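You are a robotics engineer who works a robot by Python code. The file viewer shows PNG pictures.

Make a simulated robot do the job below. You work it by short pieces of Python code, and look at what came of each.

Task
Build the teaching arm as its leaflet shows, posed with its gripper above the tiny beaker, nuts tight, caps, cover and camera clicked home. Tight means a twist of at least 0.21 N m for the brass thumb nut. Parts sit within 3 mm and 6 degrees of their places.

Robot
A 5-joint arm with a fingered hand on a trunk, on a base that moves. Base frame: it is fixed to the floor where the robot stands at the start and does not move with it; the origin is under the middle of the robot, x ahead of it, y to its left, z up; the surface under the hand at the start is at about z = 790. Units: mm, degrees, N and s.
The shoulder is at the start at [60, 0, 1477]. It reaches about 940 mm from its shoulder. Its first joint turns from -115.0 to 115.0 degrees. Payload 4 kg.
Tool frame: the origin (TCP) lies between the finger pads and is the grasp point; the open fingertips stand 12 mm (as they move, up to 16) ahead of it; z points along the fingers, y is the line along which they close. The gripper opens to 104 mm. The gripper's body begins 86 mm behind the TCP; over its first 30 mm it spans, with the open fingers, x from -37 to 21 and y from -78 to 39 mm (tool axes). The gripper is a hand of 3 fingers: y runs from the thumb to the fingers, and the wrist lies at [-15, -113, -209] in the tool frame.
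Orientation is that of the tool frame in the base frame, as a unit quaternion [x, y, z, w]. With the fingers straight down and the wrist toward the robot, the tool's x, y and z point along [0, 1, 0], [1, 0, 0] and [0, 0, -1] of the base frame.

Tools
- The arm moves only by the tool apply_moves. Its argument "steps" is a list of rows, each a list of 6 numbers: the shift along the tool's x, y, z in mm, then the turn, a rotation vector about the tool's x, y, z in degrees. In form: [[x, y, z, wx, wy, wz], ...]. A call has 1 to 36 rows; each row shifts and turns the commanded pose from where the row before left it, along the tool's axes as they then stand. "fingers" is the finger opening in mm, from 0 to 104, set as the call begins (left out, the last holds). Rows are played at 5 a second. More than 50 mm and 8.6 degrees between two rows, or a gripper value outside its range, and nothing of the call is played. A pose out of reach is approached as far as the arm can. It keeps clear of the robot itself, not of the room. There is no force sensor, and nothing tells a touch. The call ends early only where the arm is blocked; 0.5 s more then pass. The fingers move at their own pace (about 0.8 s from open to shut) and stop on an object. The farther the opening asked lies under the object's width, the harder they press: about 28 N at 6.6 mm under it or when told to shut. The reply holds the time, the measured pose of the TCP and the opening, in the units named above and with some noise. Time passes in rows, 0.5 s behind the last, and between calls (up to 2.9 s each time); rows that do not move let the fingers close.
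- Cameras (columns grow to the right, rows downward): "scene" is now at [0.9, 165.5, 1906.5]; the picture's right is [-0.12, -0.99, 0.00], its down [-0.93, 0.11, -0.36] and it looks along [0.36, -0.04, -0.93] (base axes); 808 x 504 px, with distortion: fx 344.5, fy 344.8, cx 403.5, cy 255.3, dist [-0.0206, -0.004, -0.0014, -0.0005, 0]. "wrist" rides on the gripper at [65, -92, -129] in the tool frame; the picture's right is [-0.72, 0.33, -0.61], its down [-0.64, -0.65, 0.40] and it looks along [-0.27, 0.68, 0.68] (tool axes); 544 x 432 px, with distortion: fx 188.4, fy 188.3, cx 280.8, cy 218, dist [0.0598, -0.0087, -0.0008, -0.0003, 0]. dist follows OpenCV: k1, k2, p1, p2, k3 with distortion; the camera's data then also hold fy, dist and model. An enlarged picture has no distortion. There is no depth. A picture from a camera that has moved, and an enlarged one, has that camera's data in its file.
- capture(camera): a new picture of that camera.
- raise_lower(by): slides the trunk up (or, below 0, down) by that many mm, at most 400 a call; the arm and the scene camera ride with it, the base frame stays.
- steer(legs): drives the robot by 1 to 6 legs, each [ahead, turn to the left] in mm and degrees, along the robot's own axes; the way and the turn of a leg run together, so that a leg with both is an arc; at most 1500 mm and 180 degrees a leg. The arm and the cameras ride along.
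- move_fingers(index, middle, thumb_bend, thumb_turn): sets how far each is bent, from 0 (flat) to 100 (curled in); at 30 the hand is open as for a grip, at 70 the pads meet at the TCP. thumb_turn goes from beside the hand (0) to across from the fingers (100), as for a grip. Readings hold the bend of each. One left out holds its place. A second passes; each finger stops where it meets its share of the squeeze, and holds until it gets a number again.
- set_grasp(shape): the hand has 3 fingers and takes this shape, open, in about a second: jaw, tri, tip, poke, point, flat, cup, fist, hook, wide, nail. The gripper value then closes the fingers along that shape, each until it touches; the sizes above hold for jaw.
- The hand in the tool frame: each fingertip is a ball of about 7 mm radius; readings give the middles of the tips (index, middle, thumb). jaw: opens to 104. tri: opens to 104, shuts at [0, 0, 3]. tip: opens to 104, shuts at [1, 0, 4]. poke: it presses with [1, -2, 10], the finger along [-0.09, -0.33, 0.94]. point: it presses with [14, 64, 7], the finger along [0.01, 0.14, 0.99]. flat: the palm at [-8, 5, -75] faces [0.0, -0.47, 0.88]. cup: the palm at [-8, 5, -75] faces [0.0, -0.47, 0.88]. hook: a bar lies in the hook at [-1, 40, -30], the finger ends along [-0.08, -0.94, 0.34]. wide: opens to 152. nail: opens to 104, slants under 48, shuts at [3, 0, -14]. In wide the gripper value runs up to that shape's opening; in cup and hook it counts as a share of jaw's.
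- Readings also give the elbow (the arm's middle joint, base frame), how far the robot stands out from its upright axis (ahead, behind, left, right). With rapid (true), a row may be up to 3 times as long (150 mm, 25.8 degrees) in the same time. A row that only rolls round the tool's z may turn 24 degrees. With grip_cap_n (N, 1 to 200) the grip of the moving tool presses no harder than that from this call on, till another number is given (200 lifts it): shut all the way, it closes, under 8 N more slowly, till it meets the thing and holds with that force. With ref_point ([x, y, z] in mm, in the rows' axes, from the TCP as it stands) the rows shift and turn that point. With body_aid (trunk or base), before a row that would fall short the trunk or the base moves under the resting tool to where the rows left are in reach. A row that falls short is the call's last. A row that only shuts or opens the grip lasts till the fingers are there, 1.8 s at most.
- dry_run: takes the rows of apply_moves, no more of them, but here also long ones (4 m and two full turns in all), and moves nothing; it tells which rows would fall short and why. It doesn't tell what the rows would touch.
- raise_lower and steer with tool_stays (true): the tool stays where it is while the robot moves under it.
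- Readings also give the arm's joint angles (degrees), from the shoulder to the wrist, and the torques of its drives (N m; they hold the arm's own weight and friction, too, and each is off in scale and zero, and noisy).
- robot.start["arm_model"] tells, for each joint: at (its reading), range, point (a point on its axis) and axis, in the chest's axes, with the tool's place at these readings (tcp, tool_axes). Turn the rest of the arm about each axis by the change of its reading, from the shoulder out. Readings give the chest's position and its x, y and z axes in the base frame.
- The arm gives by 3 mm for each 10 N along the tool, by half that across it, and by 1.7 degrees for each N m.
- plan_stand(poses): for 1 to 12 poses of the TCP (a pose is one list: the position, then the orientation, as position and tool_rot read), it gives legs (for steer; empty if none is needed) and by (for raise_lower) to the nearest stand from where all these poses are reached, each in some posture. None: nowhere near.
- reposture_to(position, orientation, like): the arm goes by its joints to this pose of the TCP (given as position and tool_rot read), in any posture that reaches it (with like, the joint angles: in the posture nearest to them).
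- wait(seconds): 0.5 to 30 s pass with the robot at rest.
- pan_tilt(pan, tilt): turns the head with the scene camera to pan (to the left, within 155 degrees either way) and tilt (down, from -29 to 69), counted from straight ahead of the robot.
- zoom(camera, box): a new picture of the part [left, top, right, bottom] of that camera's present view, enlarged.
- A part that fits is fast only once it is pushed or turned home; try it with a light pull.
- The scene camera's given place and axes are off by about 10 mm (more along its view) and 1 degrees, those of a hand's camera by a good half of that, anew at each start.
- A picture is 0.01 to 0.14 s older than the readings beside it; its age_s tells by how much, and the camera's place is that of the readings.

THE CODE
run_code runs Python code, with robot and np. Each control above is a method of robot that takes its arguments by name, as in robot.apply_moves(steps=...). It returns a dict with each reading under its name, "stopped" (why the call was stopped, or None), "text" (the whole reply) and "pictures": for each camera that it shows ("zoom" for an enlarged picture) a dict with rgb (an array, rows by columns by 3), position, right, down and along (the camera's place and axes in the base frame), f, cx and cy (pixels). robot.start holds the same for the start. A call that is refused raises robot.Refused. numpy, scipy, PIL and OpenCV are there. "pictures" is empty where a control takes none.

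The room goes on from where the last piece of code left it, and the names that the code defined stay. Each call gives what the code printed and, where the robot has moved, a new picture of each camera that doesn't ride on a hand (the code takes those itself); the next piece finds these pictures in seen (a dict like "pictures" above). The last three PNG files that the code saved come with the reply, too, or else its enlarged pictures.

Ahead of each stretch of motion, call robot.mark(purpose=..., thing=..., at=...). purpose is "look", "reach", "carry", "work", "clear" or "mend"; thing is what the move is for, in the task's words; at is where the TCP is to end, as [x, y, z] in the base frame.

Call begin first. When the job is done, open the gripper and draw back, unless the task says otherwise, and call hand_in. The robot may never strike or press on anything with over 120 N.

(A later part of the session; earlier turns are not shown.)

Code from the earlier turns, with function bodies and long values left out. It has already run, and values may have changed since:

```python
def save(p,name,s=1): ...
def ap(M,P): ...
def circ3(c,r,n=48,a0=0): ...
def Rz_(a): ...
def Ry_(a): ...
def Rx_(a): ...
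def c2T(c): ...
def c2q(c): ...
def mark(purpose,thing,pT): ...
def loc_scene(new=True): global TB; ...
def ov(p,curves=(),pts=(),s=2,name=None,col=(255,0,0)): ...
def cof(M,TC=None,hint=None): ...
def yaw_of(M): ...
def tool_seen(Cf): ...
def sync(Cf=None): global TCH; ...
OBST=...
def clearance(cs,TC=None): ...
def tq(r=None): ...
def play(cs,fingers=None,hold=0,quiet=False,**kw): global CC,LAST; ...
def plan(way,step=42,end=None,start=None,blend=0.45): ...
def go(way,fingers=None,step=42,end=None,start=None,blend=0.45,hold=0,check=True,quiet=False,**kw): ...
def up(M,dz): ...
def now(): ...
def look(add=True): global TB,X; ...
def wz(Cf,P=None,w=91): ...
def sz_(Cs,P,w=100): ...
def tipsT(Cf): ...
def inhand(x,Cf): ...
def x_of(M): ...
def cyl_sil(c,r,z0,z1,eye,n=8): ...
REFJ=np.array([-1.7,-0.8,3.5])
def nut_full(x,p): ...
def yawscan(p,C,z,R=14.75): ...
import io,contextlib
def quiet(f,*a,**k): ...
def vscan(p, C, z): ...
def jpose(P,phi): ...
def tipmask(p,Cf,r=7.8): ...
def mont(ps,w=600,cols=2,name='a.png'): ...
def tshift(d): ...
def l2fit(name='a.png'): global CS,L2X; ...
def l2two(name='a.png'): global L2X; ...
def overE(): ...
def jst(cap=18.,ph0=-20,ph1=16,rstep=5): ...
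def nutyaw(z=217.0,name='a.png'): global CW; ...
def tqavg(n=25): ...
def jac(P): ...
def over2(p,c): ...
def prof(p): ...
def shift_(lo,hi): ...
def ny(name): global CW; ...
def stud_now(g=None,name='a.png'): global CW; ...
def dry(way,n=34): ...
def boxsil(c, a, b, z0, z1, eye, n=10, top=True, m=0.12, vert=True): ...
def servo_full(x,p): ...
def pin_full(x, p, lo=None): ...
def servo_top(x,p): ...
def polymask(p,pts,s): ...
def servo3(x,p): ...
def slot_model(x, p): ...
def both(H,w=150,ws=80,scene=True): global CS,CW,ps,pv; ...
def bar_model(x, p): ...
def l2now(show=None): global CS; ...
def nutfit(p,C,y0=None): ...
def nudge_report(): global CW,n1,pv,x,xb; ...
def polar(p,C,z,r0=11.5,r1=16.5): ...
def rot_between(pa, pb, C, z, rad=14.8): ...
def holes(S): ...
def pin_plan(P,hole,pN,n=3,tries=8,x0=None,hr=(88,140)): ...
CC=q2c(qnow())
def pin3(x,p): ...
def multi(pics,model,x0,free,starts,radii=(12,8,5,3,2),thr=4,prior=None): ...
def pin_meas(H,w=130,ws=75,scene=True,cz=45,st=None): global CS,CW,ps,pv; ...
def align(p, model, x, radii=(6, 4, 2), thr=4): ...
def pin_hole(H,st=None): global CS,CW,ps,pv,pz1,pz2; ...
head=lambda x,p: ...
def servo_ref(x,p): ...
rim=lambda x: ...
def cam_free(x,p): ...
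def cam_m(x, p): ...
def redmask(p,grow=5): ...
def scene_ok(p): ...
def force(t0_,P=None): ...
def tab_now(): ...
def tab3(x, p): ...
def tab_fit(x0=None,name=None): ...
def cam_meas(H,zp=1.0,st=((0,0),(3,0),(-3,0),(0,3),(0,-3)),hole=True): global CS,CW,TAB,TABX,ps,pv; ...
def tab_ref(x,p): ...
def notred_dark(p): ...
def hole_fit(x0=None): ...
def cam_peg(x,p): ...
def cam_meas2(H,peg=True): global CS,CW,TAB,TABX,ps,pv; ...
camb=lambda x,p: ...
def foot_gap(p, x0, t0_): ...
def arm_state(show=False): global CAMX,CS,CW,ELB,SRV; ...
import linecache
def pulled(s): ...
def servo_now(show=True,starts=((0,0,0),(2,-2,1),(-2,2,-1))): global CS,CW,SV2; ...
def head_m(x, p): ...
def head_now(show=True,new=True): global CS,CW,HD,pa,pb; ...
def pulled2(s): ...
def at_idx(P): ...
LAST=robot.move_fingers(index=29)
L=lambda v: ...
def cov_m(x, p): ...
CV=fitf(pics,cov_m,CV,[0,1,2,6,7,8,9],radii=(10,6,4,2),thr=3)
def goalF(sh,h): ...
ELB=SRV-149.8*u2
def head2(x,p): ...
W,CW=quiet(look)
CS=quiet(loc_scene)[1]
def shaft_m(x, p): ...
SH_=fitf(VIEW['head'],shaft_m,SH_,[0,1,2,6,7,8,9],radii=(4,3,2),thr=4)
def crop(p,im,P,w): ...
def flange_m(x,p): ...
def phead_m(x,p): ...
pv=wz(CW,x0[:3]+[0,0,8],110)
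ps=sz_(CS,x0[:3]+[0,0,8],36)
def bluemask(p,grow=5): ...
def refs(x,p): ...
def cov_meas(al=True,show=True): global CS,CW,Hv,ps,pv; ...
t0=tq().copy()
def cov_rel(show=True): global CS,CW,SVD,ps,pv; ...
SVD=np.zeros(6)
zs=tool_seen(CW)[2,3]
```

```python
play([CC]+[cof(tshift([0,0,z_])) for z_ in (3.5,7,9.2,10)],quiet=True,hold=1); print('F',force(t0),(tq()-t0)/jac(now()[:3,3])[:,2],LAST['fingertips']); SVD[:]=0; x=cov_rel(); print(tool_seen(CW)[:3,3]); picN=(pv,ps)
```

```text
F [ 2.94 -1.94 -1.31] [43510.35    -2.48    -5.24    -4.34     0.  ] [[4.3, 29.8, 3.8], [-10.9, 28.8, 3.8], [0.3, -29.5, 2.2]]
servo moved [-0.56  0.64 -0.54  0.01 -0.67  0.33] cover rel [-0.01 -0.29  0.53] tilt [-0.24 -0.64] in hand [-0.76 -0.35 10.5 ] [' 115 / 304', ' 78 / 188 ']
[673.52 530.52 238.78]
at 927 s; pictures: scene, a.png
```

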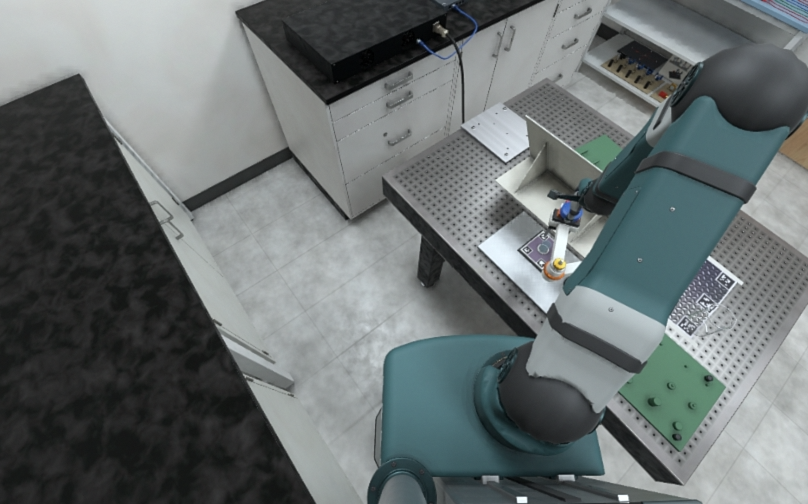

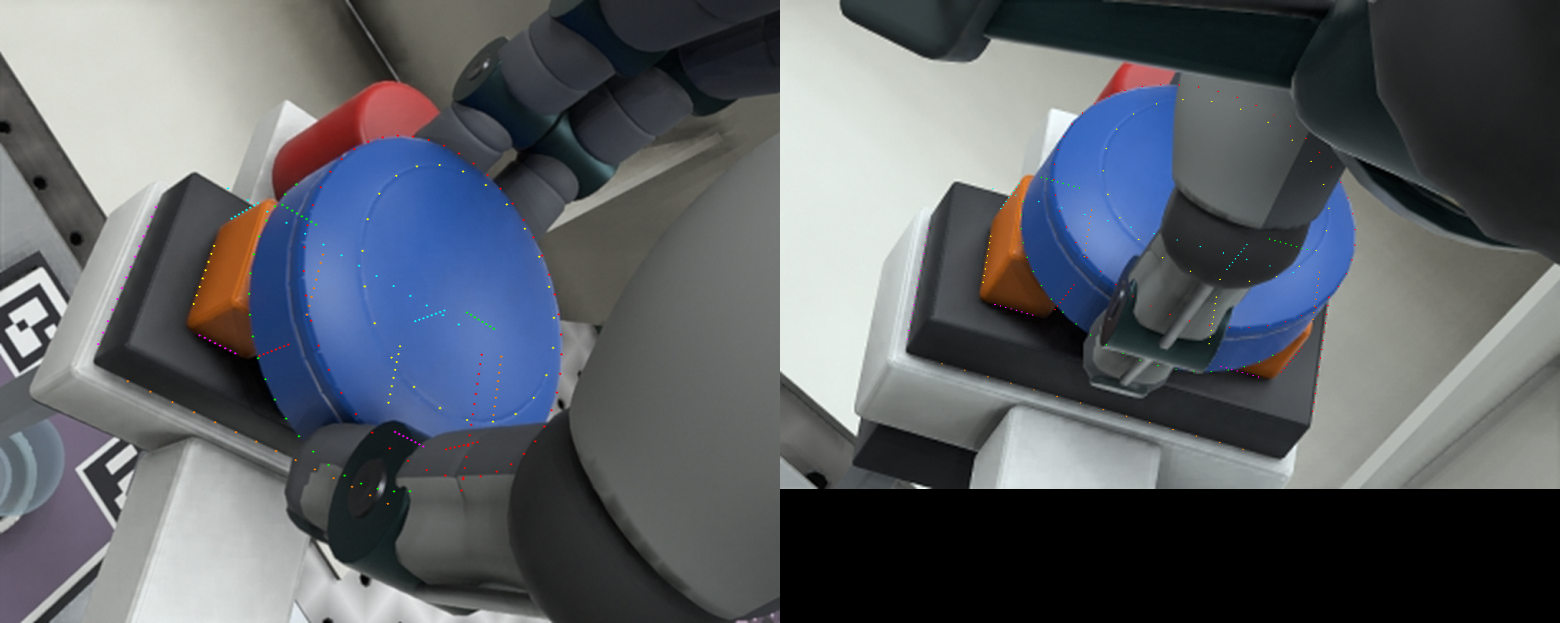

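```python
play([CC]+[cof(tshift([0,0,z_])) for z_ in (1.5,3.2)],quiet=True,hold=1); print('F',force(t0),(tq()-t0)/jac(now()[:3,3])[:,2],LAST['fingertips']); SVD[2]+=1; x=cov_rel(False); print(tool_seen(CW)[:3,3]); picU=(pv,ps)
mont([picN[0],picU[0],picN[1],picU[1]],w=780)
```

```text
F [3.18 1.26 2.81] [557.83   0.89  -3.62  -1.42  -3.23] [[4.3, 29.8, 3.8], [-10.9, 28.8, 3.8], [0.3, -29.5, 2.2]]
servo moved [-0.29  0.27  1.87 -1.22  2.39 -3.32] cover rel [0.53 0.04 0.9 ] tilt [ 0.27 -0.45] in hand [-0.76 -0.34 10.88] [' 109 / 304', ' 81 / 188 ']
[674.35 530.49 241.95]
at 928 s; pictures: scene, a.png
```

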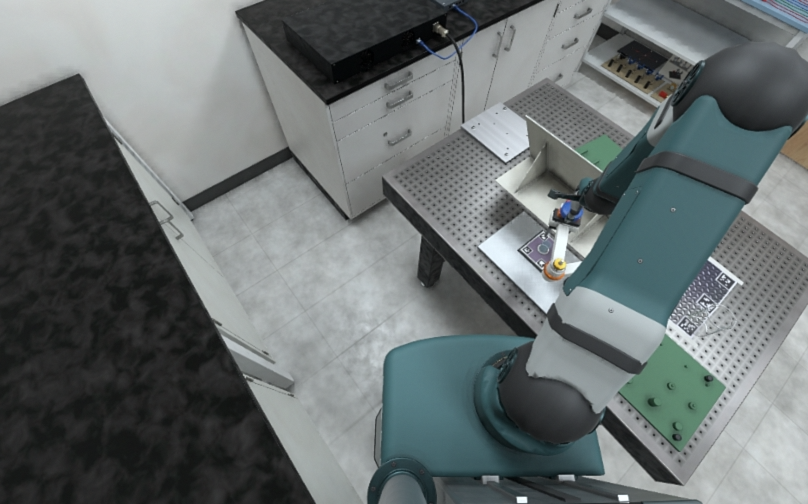

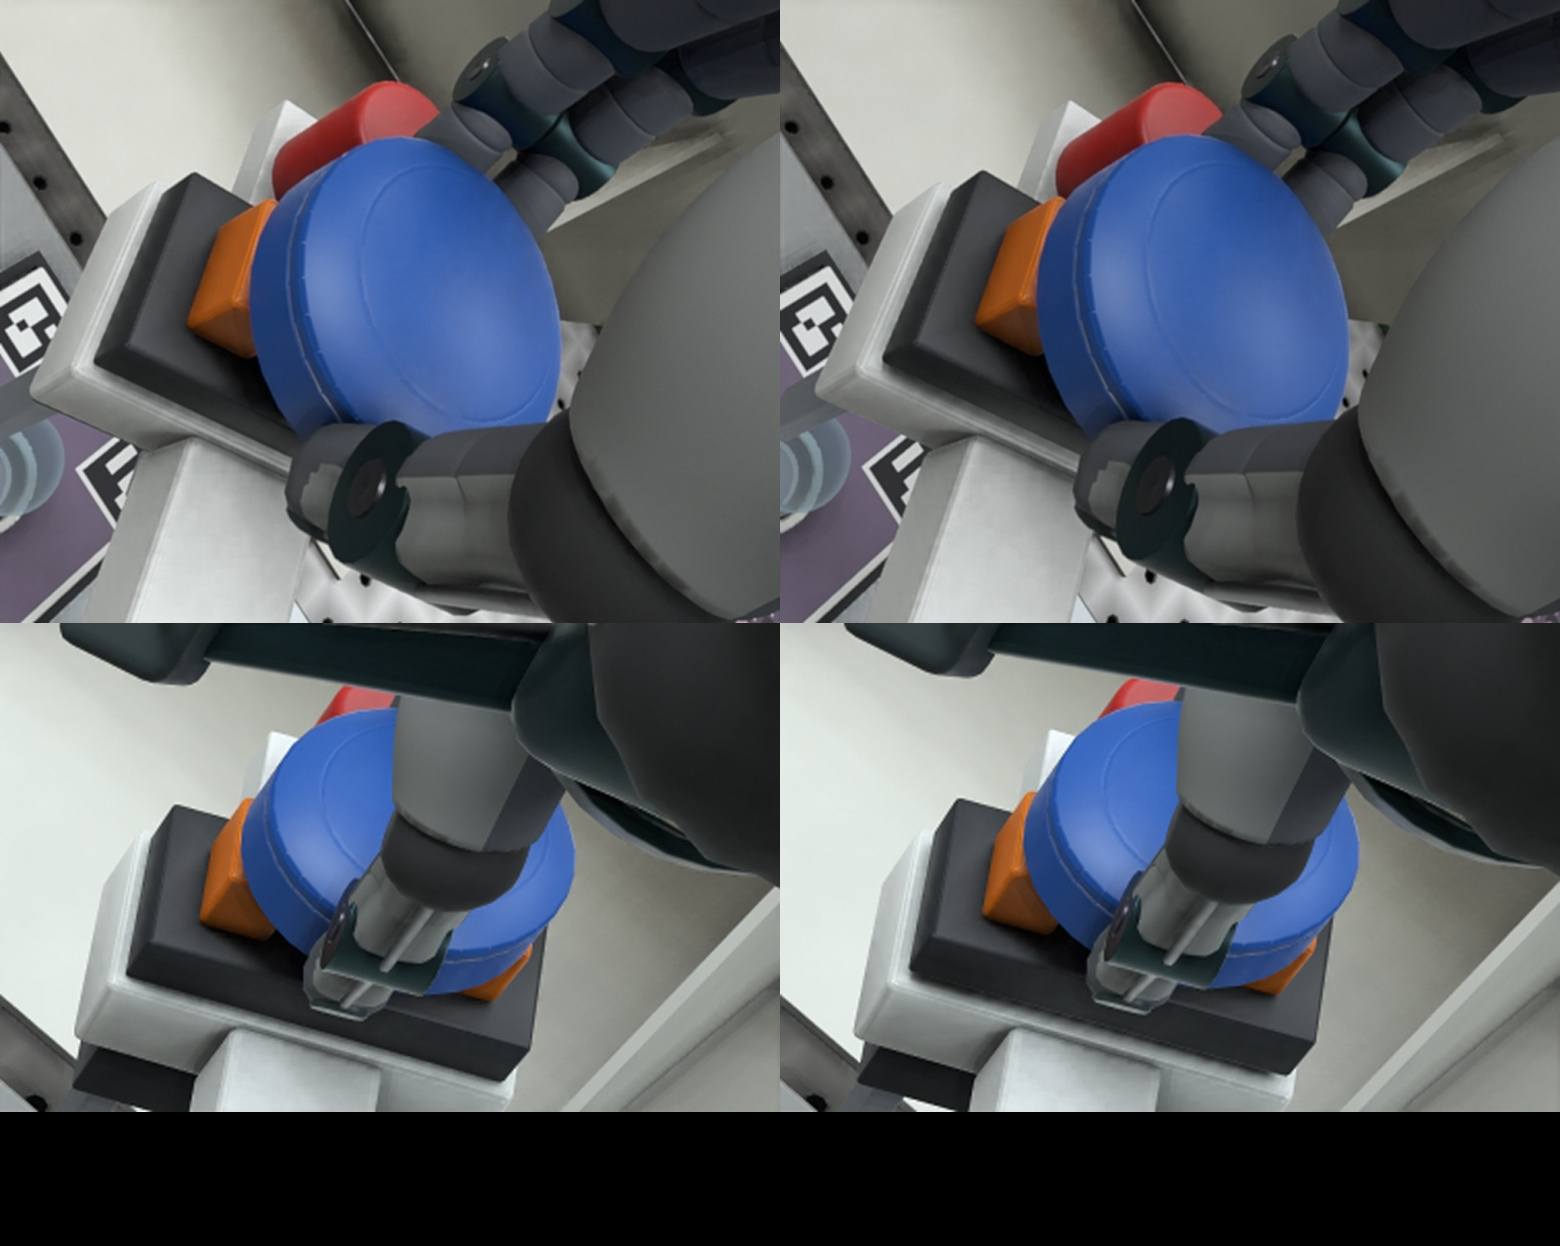

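```python
play([CC]+[cof(tshift([-0.5,0,z_])) for z_ in (-2,-3.8)],quiet=True)
mark('clear','blue cover',now()[:3,3]+[0,0,42])
play([CC,CC,CC]+[cof(tshift([0,0,z_])) for z_ in (5,22,42)],fingers=68,quiet=True); print(LAST['finger_gap'],LAST['bend'])
SVD[:]=0; x=cov_rel(True)
n=max(int(k[4:]) for k in linecache.cache if k.startswith('code') and k[4:].isdigit())
ks=[k for k in range(150,n-30) if 'jarc(' in ''.join(linecache.getlines('code%d'%k))]; print(ks)
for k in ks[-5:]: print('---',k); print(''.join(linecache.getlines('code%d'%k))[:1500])
```

```text
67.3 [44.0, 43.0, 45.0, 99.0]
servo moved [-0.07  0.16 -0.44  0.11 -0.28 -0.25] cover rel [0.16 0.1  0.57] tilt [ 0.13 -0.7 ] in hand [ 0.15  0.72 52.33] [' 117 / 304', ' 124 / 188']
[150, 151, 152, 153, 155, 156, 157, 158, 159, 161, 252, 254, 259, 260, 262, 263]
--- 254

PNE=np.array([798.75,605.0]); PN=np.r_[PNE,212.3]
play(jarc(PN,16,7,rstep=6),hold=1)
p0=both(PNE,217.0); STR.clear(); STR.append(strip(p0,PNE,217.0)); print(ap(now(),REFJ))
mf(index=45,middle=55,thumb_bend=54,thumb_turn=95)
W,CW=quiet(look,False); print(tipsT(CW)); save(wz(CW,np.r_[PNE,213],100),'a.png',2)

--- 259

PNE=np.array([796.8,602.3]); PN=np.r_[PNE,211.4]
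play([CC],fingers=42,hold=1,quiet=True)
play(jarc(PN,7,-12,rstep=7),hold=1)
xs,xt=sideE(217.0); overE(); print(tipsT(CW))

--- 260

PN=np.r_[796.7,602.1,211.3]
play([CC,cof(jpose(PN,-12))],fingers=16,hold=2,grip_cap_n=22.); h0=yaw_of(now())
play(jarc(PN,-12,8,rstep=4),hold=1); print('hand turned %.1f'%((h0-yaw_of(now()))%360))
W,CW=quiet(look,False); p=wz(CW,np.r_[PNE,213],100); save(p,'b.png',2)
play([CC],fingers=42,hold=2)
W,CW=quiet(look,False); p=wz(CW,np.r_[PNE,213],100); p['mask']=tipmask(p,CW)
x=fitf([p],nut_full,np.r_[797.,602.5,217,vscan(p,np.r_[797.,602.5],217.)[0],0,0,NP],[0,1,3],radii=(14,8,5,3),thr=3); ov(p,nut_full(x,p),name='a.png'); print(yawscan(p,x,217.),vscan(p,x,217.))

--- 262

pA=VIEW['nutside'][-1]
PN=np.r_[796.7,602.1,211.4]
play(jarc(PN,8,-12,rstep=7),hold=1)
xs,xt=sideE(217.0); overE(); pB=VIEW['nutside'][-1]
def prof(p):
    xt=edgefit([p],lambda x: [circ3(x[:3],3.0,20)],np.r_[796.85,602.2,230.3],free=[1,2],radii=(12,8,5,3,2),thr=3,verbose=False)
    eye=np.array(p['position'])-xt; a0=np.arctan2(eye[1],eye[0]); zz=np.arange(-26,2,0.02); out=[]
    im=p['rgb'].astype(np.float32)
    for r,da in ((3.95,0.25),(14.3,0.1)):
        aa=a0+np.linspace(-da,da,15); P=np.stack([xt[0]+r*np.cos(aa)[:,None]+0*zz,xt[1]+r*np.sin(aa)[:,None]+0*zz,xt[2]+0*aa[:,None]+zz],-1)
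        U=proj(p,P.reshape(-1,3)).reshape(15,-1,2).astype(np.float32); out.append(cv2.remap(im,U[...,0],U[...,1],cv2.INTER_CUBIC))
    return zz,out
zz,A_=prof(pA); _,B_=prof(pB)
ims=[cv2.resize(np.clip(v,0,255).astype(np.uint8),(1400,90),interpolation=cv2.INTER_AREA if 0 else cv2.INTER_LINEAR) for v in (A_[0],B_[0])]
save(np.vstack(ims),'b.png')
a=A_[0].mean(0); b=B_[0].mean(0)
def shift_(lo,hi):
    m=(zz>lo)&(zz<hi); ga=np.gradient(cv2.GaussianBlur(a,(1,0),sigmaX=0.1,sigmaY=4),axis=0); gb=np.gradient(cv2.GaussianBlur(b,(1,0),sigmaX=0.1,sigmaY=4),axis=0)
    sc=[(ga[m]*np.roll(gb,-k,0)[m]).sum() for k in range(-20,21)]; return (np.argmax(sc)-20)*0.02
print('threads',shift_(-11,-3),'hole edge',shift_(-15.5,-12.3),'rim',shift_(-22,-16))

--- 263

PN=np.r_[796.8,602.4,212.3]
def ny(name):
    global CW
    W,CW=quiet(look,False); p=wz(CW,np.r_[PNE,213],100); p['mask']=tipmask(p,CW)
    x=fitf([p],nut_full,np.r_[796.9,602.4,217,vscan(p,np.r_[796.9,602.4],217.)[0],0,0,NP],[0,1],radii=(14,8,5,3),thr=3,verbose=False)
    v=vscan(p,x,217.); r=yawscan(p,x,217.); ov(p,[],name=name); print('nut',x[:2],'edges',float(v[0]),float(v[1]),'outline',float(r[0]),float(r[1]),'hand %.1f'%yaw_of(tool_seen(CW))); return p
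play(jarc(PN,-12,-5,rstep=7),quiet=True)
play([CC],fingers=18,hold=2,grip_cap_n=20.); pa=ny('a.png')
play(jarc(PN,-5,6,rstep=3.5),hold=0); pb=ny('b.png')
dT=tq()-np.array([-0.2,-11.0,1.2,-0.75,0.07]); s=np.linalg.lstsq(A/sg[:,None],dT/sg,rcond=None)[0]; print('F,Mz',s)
at 931 s; pictures: scene, a.png
```

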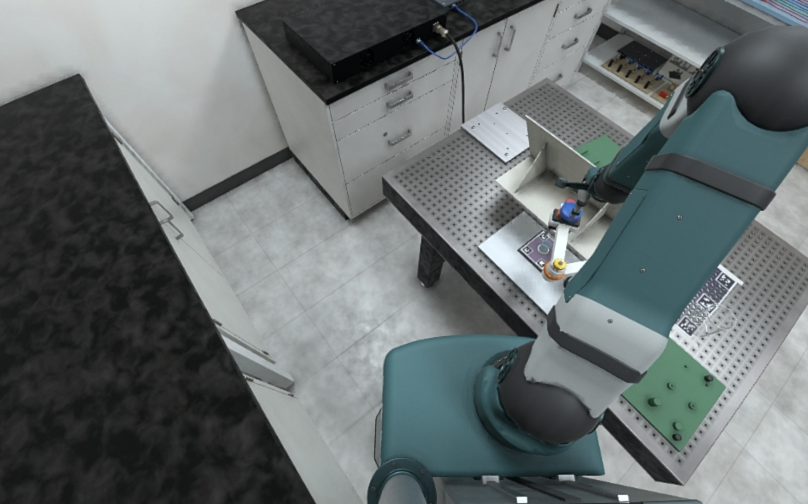

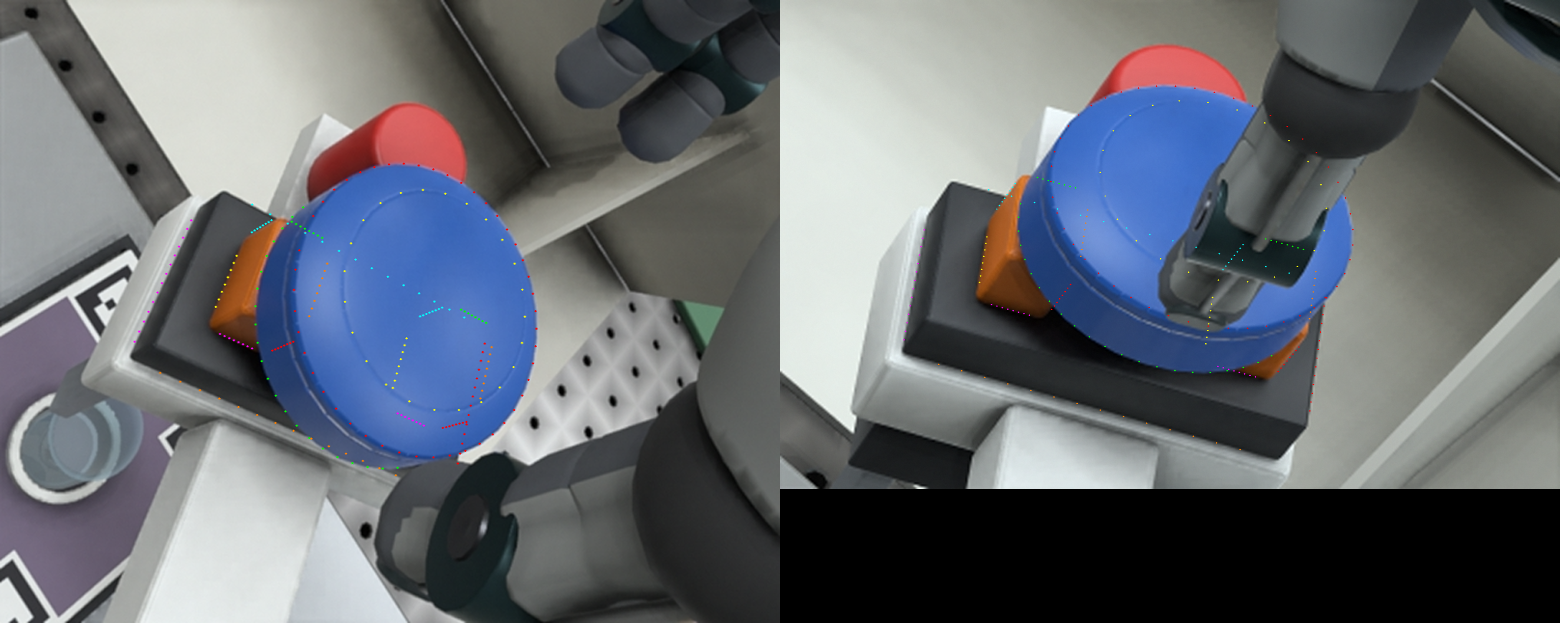

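```python
CVP=x.copy(); print('cover',CVP[:6])
pE0=sz_(CS,np.r_[ELB,215],24); nE=nutfit(pE0,np.r_[ELB,217]); ELB=nE[:2].copy()
pM0=sz_(CS,np.r_[686.25,670.4,188],24)
def stud_m(x,p): return [circ3(x[:3],3.0,20)]+cyl_sil(x[:2],3.95,x[2]-10,x[2]-2,np.array(p['position']),10)
print('link1',np.degrees(np.arctan2(ELB[1]-670.4,ELB[0]-686.25)))
mont([ov(pE0,nut_full(nE,pE0)),pM0],w=780)
OBST['servo']=np.vstack([OBST['servo'],circ3(np.r_[CVP[:2],243],27,16),circ3(np.r_[CVP[:2],249],15,8)])
PN=np.r_[ELB,212.4]; Mn=jpose(PN,-20); print(cof(Mn),c2q(cof(Mn)),yaw_of(Mn),c2q(cof(jpose(PN,14))),yaw_of(jpose(PN,14)))
cs=plan([up(Mn,62),up(Mn,30)],step=40,end=14); print(len(cs),clearance(cs),clearance([cof(Mn),cof(jpose(PN,14))])); print([c2q(c)[2].round() for c in cs]); print(np.array([(TCH@c2T(c))[:3,3] for c in cs]).round().tolist())
```

```text
cover [673.88 531.27 228.43   0.     0.13  -0.7 ]
nut 96 [801.55 609.84 217.  ] yaw 0.55
link1 -27.712825421717316
[ -31.55  261.88 -127.99  137.81  -30.61] [ 31.55  41.7  142.99 -46.89 -30.61] 223.70544037949458 [ 36.6   41.99 142.95 -45.    22.08] 177.18541661901654
7 {'link1': (110, 'palm'), 'link2': (80, 'palm'), 'servo': (71, 'palm')} {'post': (103, 'palm'), 'link1': (78, 'palm'), 'link2': (50, 'palm'), 'servo': (89, 'palm')}
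[np.float64(118.0), np.float64(123.0), np.float64(130.0), np.float64(136.0), np.float64(143.0), np.float64(146.0), np.float64(145.0)]
[[676.0, 532.0, 281.0], [696.0, 544.0, 280.0], [725.0, 561.0, 279.0], [754.0, 579.0, 278.0], [784.0, 596.0, 277.0], [803.0, 607.0, 264.0], [803.0, 607.0, 245.0]]
at 931 s; pictures: a.png
```

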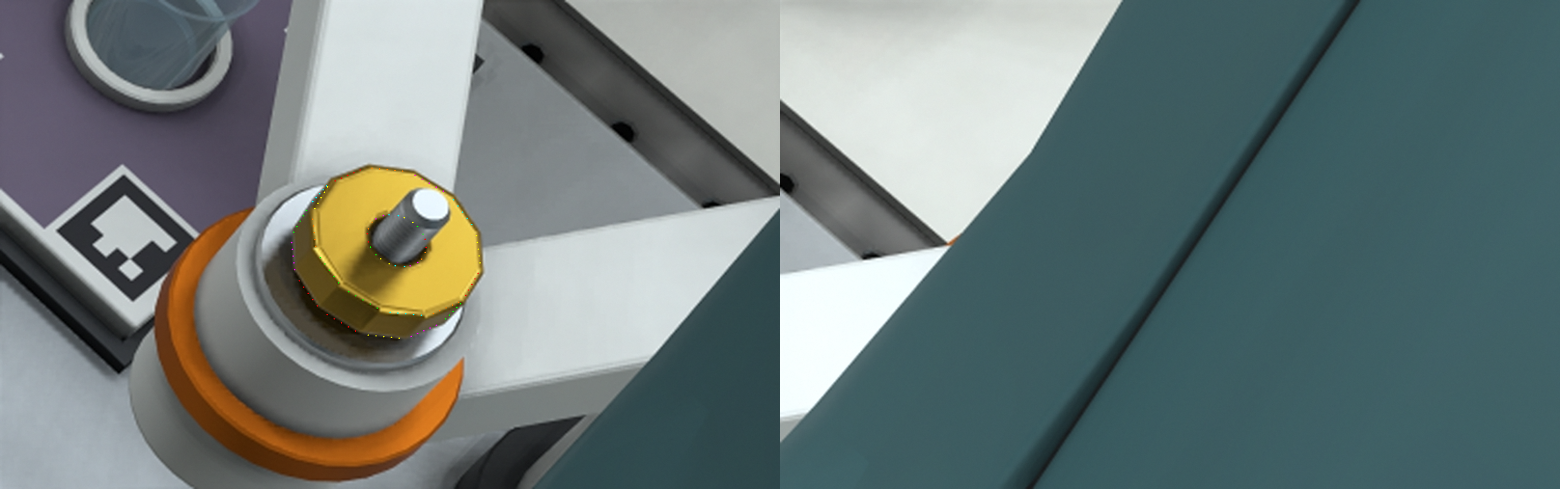

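```python
Mn=jpose(PN,-16); mark('reach','brass thumb nut',PN)
cs=plan([up(Mn,50),up(Mn,16)],step=40,end=10); print([c2q(c)[2].round() for c in cs]); print(np.array([(TCH@c2T(c))[:3,3] for c in cs]).round().tolist())
play(cs,fingers=44,hold=1)
W,CW=quiet(look); print(tipsT(CW))
def nutW(C,z,w=80):
    p=wz(CW,np.r_[C[:2],z-3],w); p['mask']=tipmask(p,CW); n=nutfit(p,np.r_[C[:2],z]); print('vscan',vscan(p,n,z),'yawscan',yawscan(p,n,z)[:3]); return p,n
pw,n=nutW(ELB,217.); ov(pw,nut_full(n,pw),name='a.png'); pwE0=pw; nwE0=n
```

```text
[np.float64(118.0), np.float64(123.0), np.float64(130.0), np.float64(137.0), np.float64(143.0), np.float64(144.0), np.float64(143.0)]
[[676.0, 532.0, 281.0], [697.0, 545.0, 278.0], [727.0, 563.0, 274.0], [759.0, 582.0, 270.0], [790.0, 600.0, 267.0], [803.0, 607.0, 247.0], [803.0, 607.0, 231.0]]
t 932.5 rows 7 gap 43.9 dq [ 0.48 -1.1   0.22  0.89 -0.7 ] tq [-0.57 -9.49 -1.36 -0.64  0.14] tips [[5.7, 29.5, 3.3], [-11.4, 27.9, 3.9], [-0.6, -29.0, 2.6]]
[[781.32 584.31 226.42]
 [772.19 598.22 230.7 ]
 [823.14 625.66 228.13]]
nut 71 [801.44 609.65 217.  ] yaw 26.02
vscan (np.float64(28.7), np.float64(0.91)) yawscan (np.float64(26.5), np.float64(0.46), np.float64(1.77))
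at 933 s; pictures: scene, a.png
```

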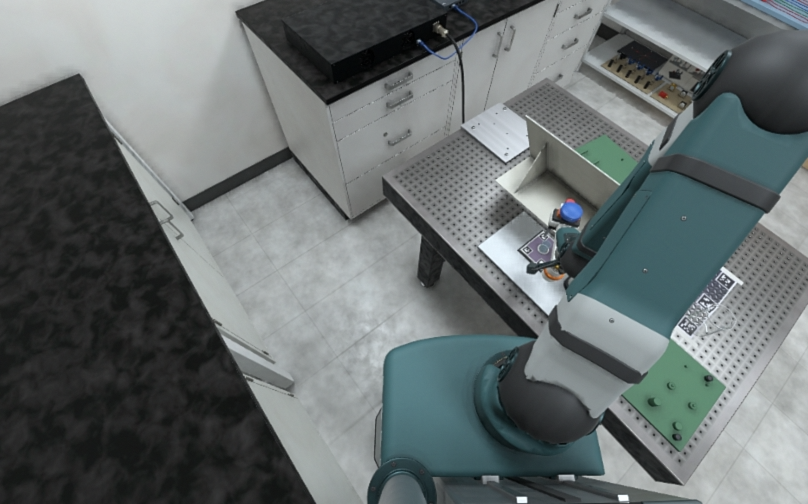

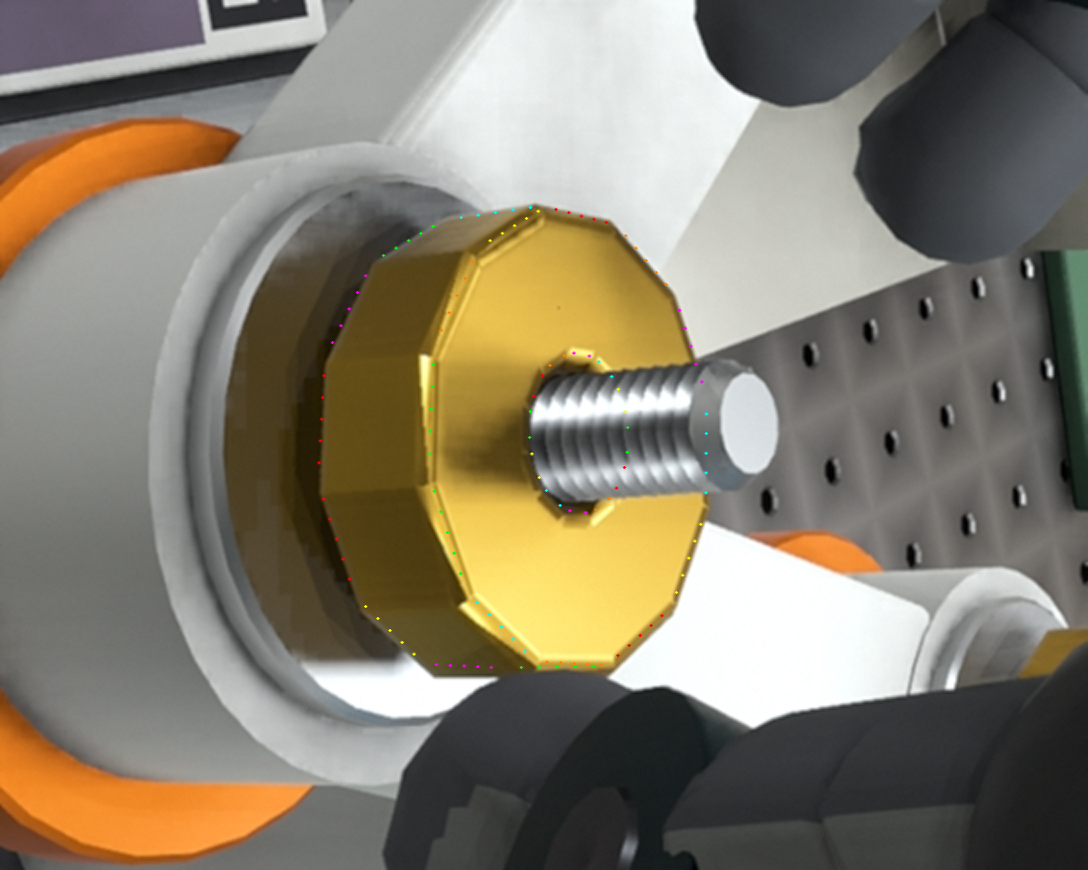

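```python
ELB=n[:2].copy(); PN=np.r_[ELB,212.6]
go([jpose(PN,-16)],step=10,end=5,quiet=True,hold=1); tA=tq().copy()
play([CC],fingers=14,hold=2,grip_cap_n=20.); tB=tq().copy()
def cover_now(show=False):
    global CW,CS,CVP
    W,CW=quiet(look,False); CS=quiet(loc_scene)[1]
    p1=wz(CW,CVP[:3]+[0,0,10],90); p1['mask']=tipmask(p1,CW)|~bluemask(p1,3); p2=sz_(CS,CVP[:3]+[0,0,8],34); p2['mask']=~bluemask(p2,3); out=[]
    for p in (p1,p2):
        b_=io.StringIO()
        with contextlib.redirect_stdout(b_): x=multi([p],cov_m,CVP,[0,1],[np.r_[a,0,0,0,0,0] for a in (0,-2,-4)],radii=(10,6,4,2),thr=3)
        out.append(x); print('cover - beaker',x[:2]-[669.3,530.5],b_.getvalue().split('inl')[1][:10],end=' | ')
    print()
    if show: mont([ov(p,cov_m(x,p)) for p,x in zip((p1,p2),out)],w=760,name='b.png')
    return out
o=cover_now(True); print(tipsT(CW)); pw,n=nutW(ELB,217.); ov(pw,nut_full(n,pw),name='a.png'); print(tA,tB)
```

```text
t 934.8 rows 2 gap 21.5 dq [ 0.53 -1.07  0.22  0.95 -0.6 ] tq [ 1.41 -9.92 -2.1  -1.22 -0.09] tips [[7.4, 16.6, 4.3], [-10.9, 16.5, 4.0], [2.3, -20.7, 3.4]]
cover - beaker [4.39 0.35]  34 / 94 s | cover - beaker [4.31 0.53]  80 / 94 s | 
[[793.39 592.2  209.58]
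 [782.56 605.9  215.06]
 [819.55 619.23 211.47]]
nut 40 [801.1  609.77 217.  ] yaw 20.04
vscan (np.float64(1.1), np.float64(0.49)) yawscan (np.float64(4.0), np.float64(0.8), np.float64(1.81))
[ 0.44 -9.29 -0.64 -0.82  0.07] [ 1.41 -9.92 -2.1  -1.22 -0.09]
at 935 s; pictures: scene, b.png, a.png
```

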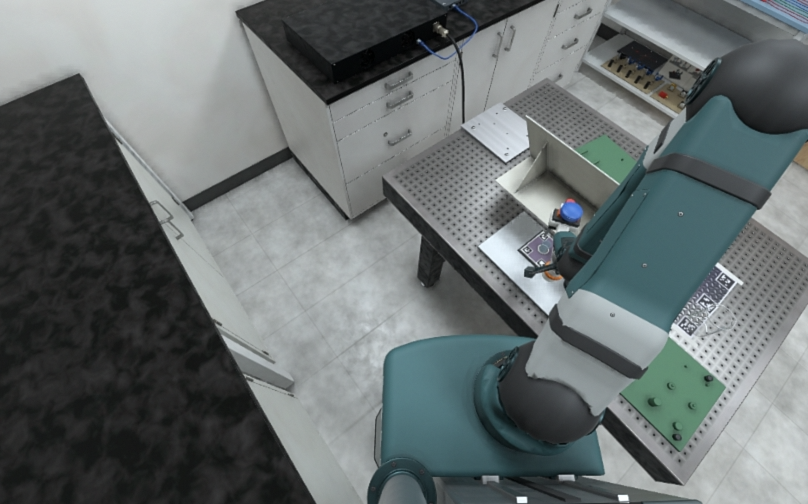

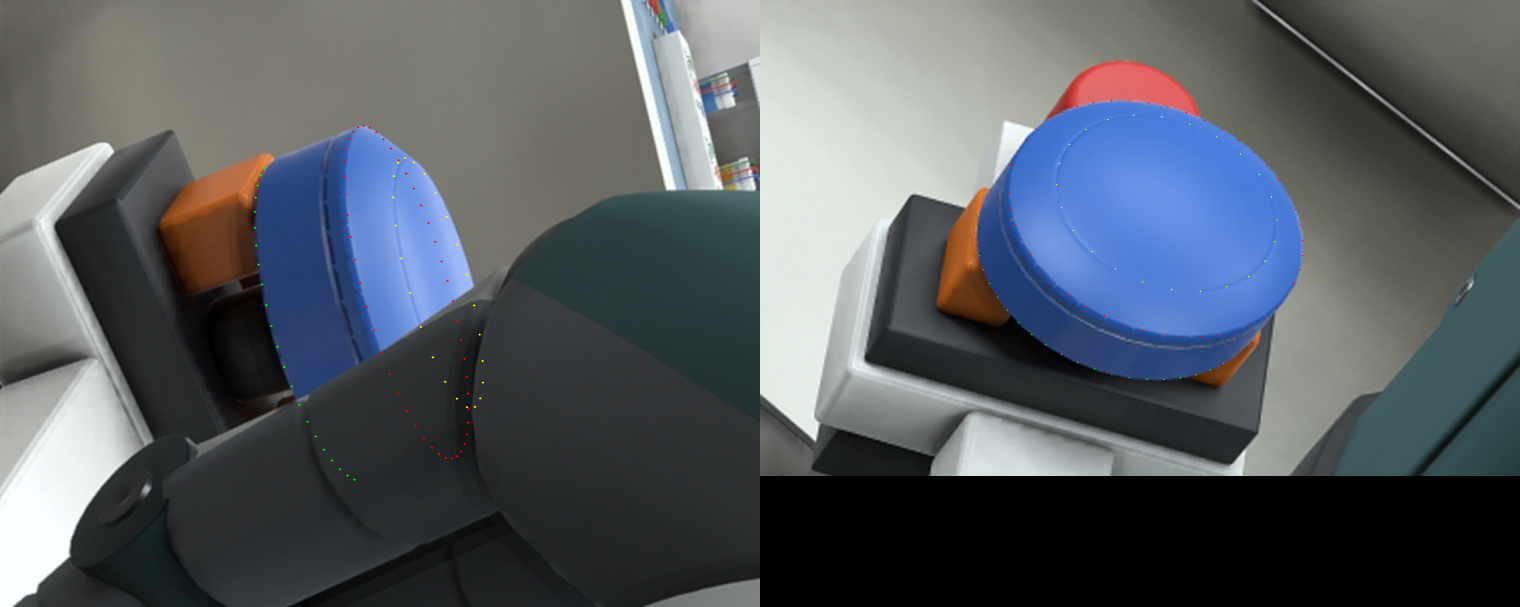

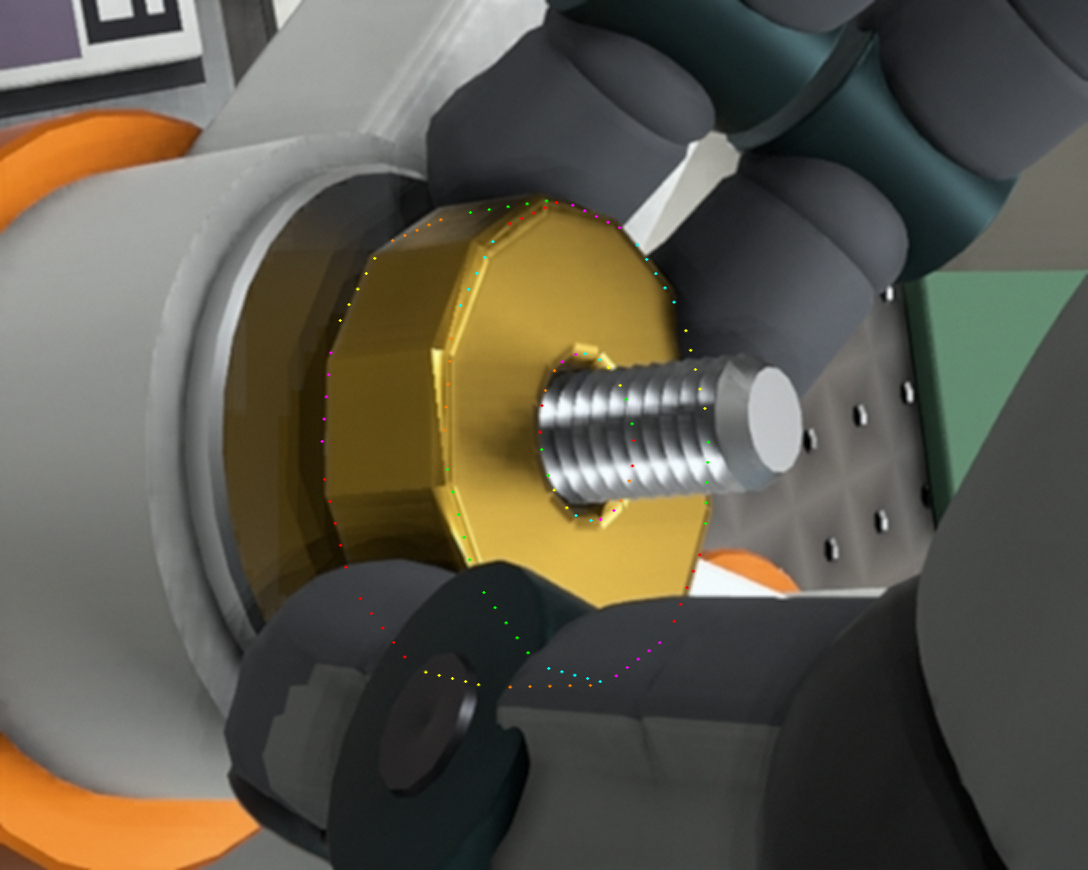

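```python
dv=lambda a: np.array([np.cos(np.radians(a)),np.sin(np.radians(a)),0])
def jshift(d,phi=-16): return jpose(ap(now(),REFJ)+np.array(d,float),phi)
mark('mend','teaching arm, to pose its gripper above the tiny beaker',PN+5.5*dv(236))
play([CC]+[cof(jshift(s*dv(236))) for s in (2,4,5.5)],hold=1); print(force(tA))
o=cover_now(); print(tipsT(CW))
```

```text
t 936.0 rows 4 gap 16.5 dq [ 0.51 -1.12  0.44  0.68 -0.8 ] tq [  0.51 -10.2   -3.44  -1.79  -0.03] tips [[5.7, 10.0, 2.0], [-11.0, 11.7, 3.1], [2.4, -17.1, 1.5]]
[-5.35 -1.7  -2.34]
cover - beaker [3.29 0.38]  35 / 94 s | cover - beaker [3.34 0.6 ]  80 / 94 s | 
[[796.47 593.43 212.31]
 [784.81 604.97 216.06]
 [815.48 612.99 213.43]]
at 936 s; pictures: scene, 5483_zoom.png, 5484_zoom.png, 5485_zoom.png
```

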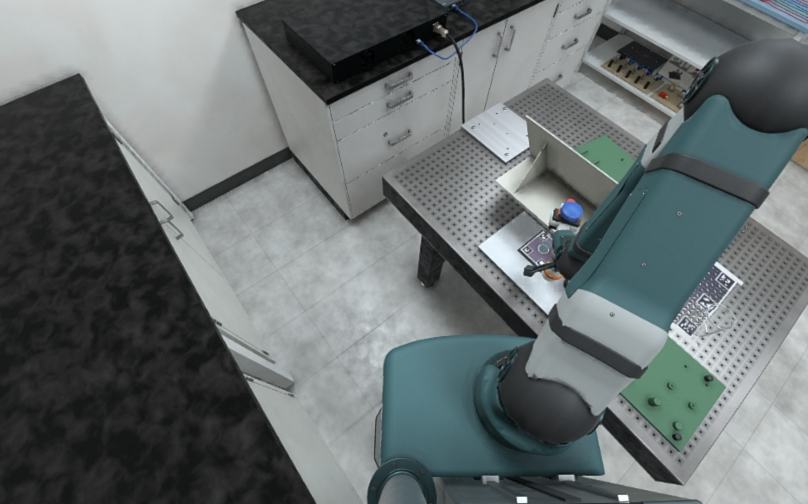

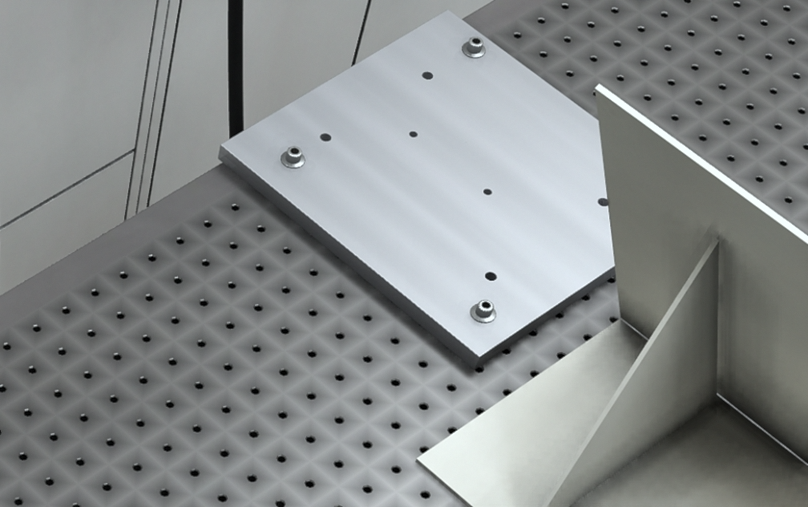

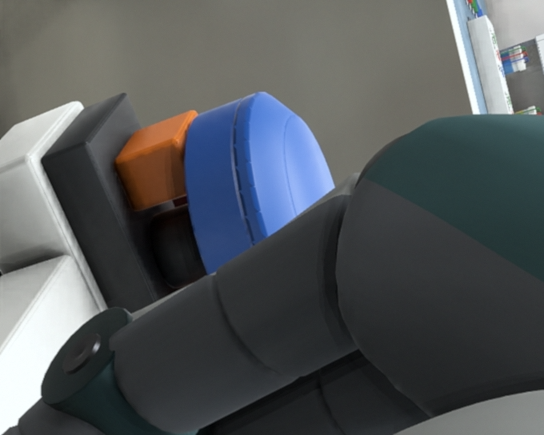

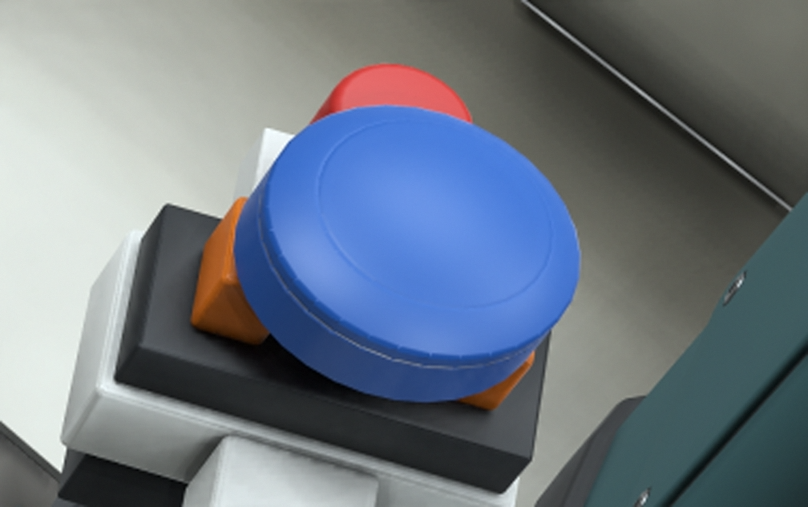

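```python
pw,n=nutW(ELB+[-.5,-.8],217.); ov(pw,nut_full(n,pw),name='a.png'); print(LAST['bend'])
```

```text
nut 22 [800.65 608.85 217.  ] yaw 14.29
vscan (np.float64(12.4), np.float64(0.47)) yawscan (np.float64(0.0), np.float64(nan), np.float64(nan))
[70.0, 67.0, 62.0, 100.0]
at 936 s; pictures: a.png
```

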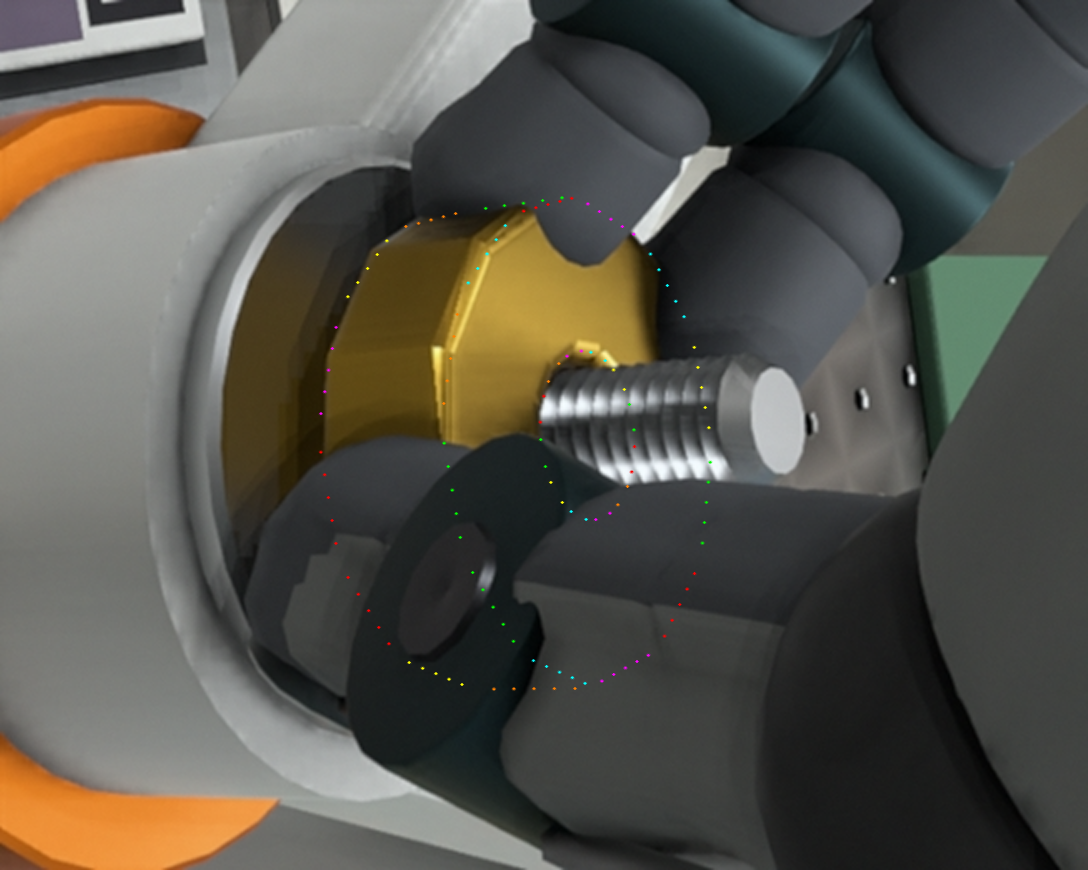

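```python
play([CC]+[cof(jshift(s*dv(238)+[0,0,-s*0.35])) for s in (1.8,3.5)],hold=1); print(force(tA))
o=cover_now(); print(tipsT(CW)); save(wz(CW,np.r_[ELB,214],80),'a.png',1.5)
```

```text
t 937.1 rows 3 gap 15.3 dq [ 0.42 -1.22  0.48  1.04 -0.5 ] tq [  2.02 -10.12  -4.61  -2.15  -0.14] tips [[6.1, 8.5, 1.8], [-11.5, 11.1, 2.6], [3.1, -18.6, 3.4]]
[-9.21  0.92 -4.81]
cover - beaker [1.06 1.71]  28 / 94 s | cover - beaker [0.06 2.39]  80 / 94 s | 
[[797.03 590.35 211.54]
 [784.14 601.89 215.8 ]
 [815.75 610.22 210.53]]
at 939 s; pictures: scene, a.png
```

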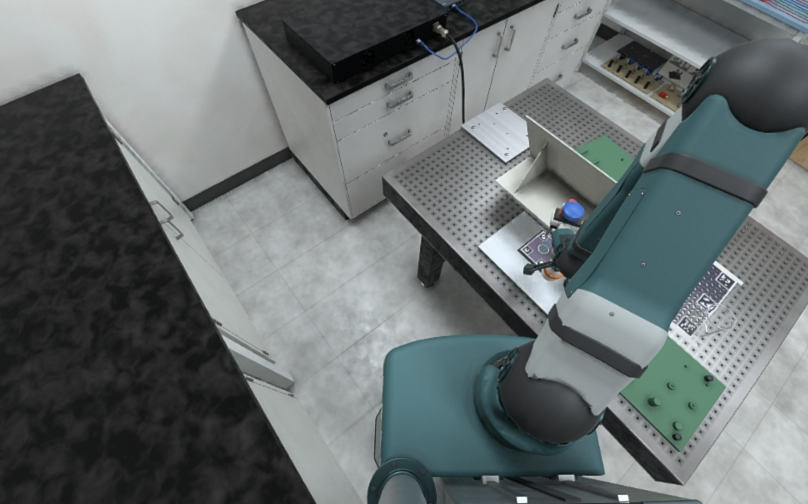

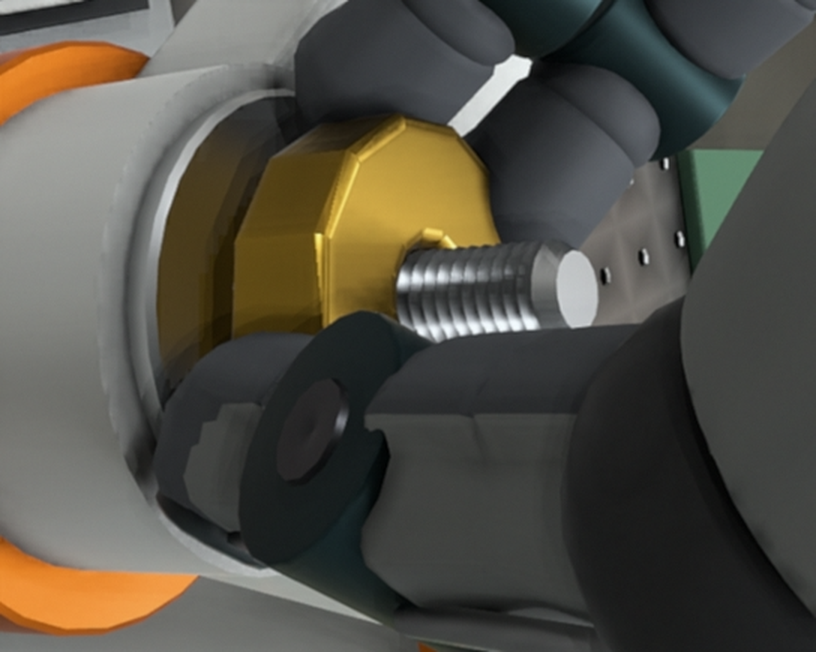

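```python
ELB=np.array([799.6,606.4]); PN=np.r_[ELB,212.4]
mark('work','brass thumb nut',PN)
play([CC,CC,cof(jpose((PN+ap(now(),REFJ))/2,-16)),cof(jpose(PN,-16))],fingers=42,hold=1); tA=tq().copy()
CVP[:2]=[670,532.5]; o=cover_now(); print(tipsT(CW)); pw,n=nutW(ELB,217.); ov(pw,nut_full(n,pw),name='a.png'); pwE1=pw; nE1=n
print('link1',np.degrees(np.arctan2(n[1]-670.4,n[0]-686.25)),'link2',np.degrees(np.arctan2(o[1][1]-n[1],o[1][0]-n[0])))
```

```text
t 940.4 rows 4 gap 42.0 dq [ 0.5  -1.11  0.36  0.75 -0.6 ] tq [-0.59 -9.87 -0.82 -0.7   0.11] tips [[5.9, 28.8, 3.9], [-10.5, 27.3, 3.8], [0.6, -29.3, 3.3]]
cover - beaker [0.09 2.06]  34 / 94 s | cover - beaker [-0.1   2.02]  81 / 94 s | 
[[779.11 582.08 209.54]
 [770.4  595.24 214.26]
 [821.08 622.58 210.89]]
nut 73 [799.84 607.6  217.  ] yaw 22.65
vscan (np.float64(29.9), np.float64(0.87)) yawscan (np.float64(29.5), np.float64(0.74), np.float64(1.66))
link1 -28.938318304978328 link2 -150.11493960534406
at 940 s; pictures: scene, a.png
```

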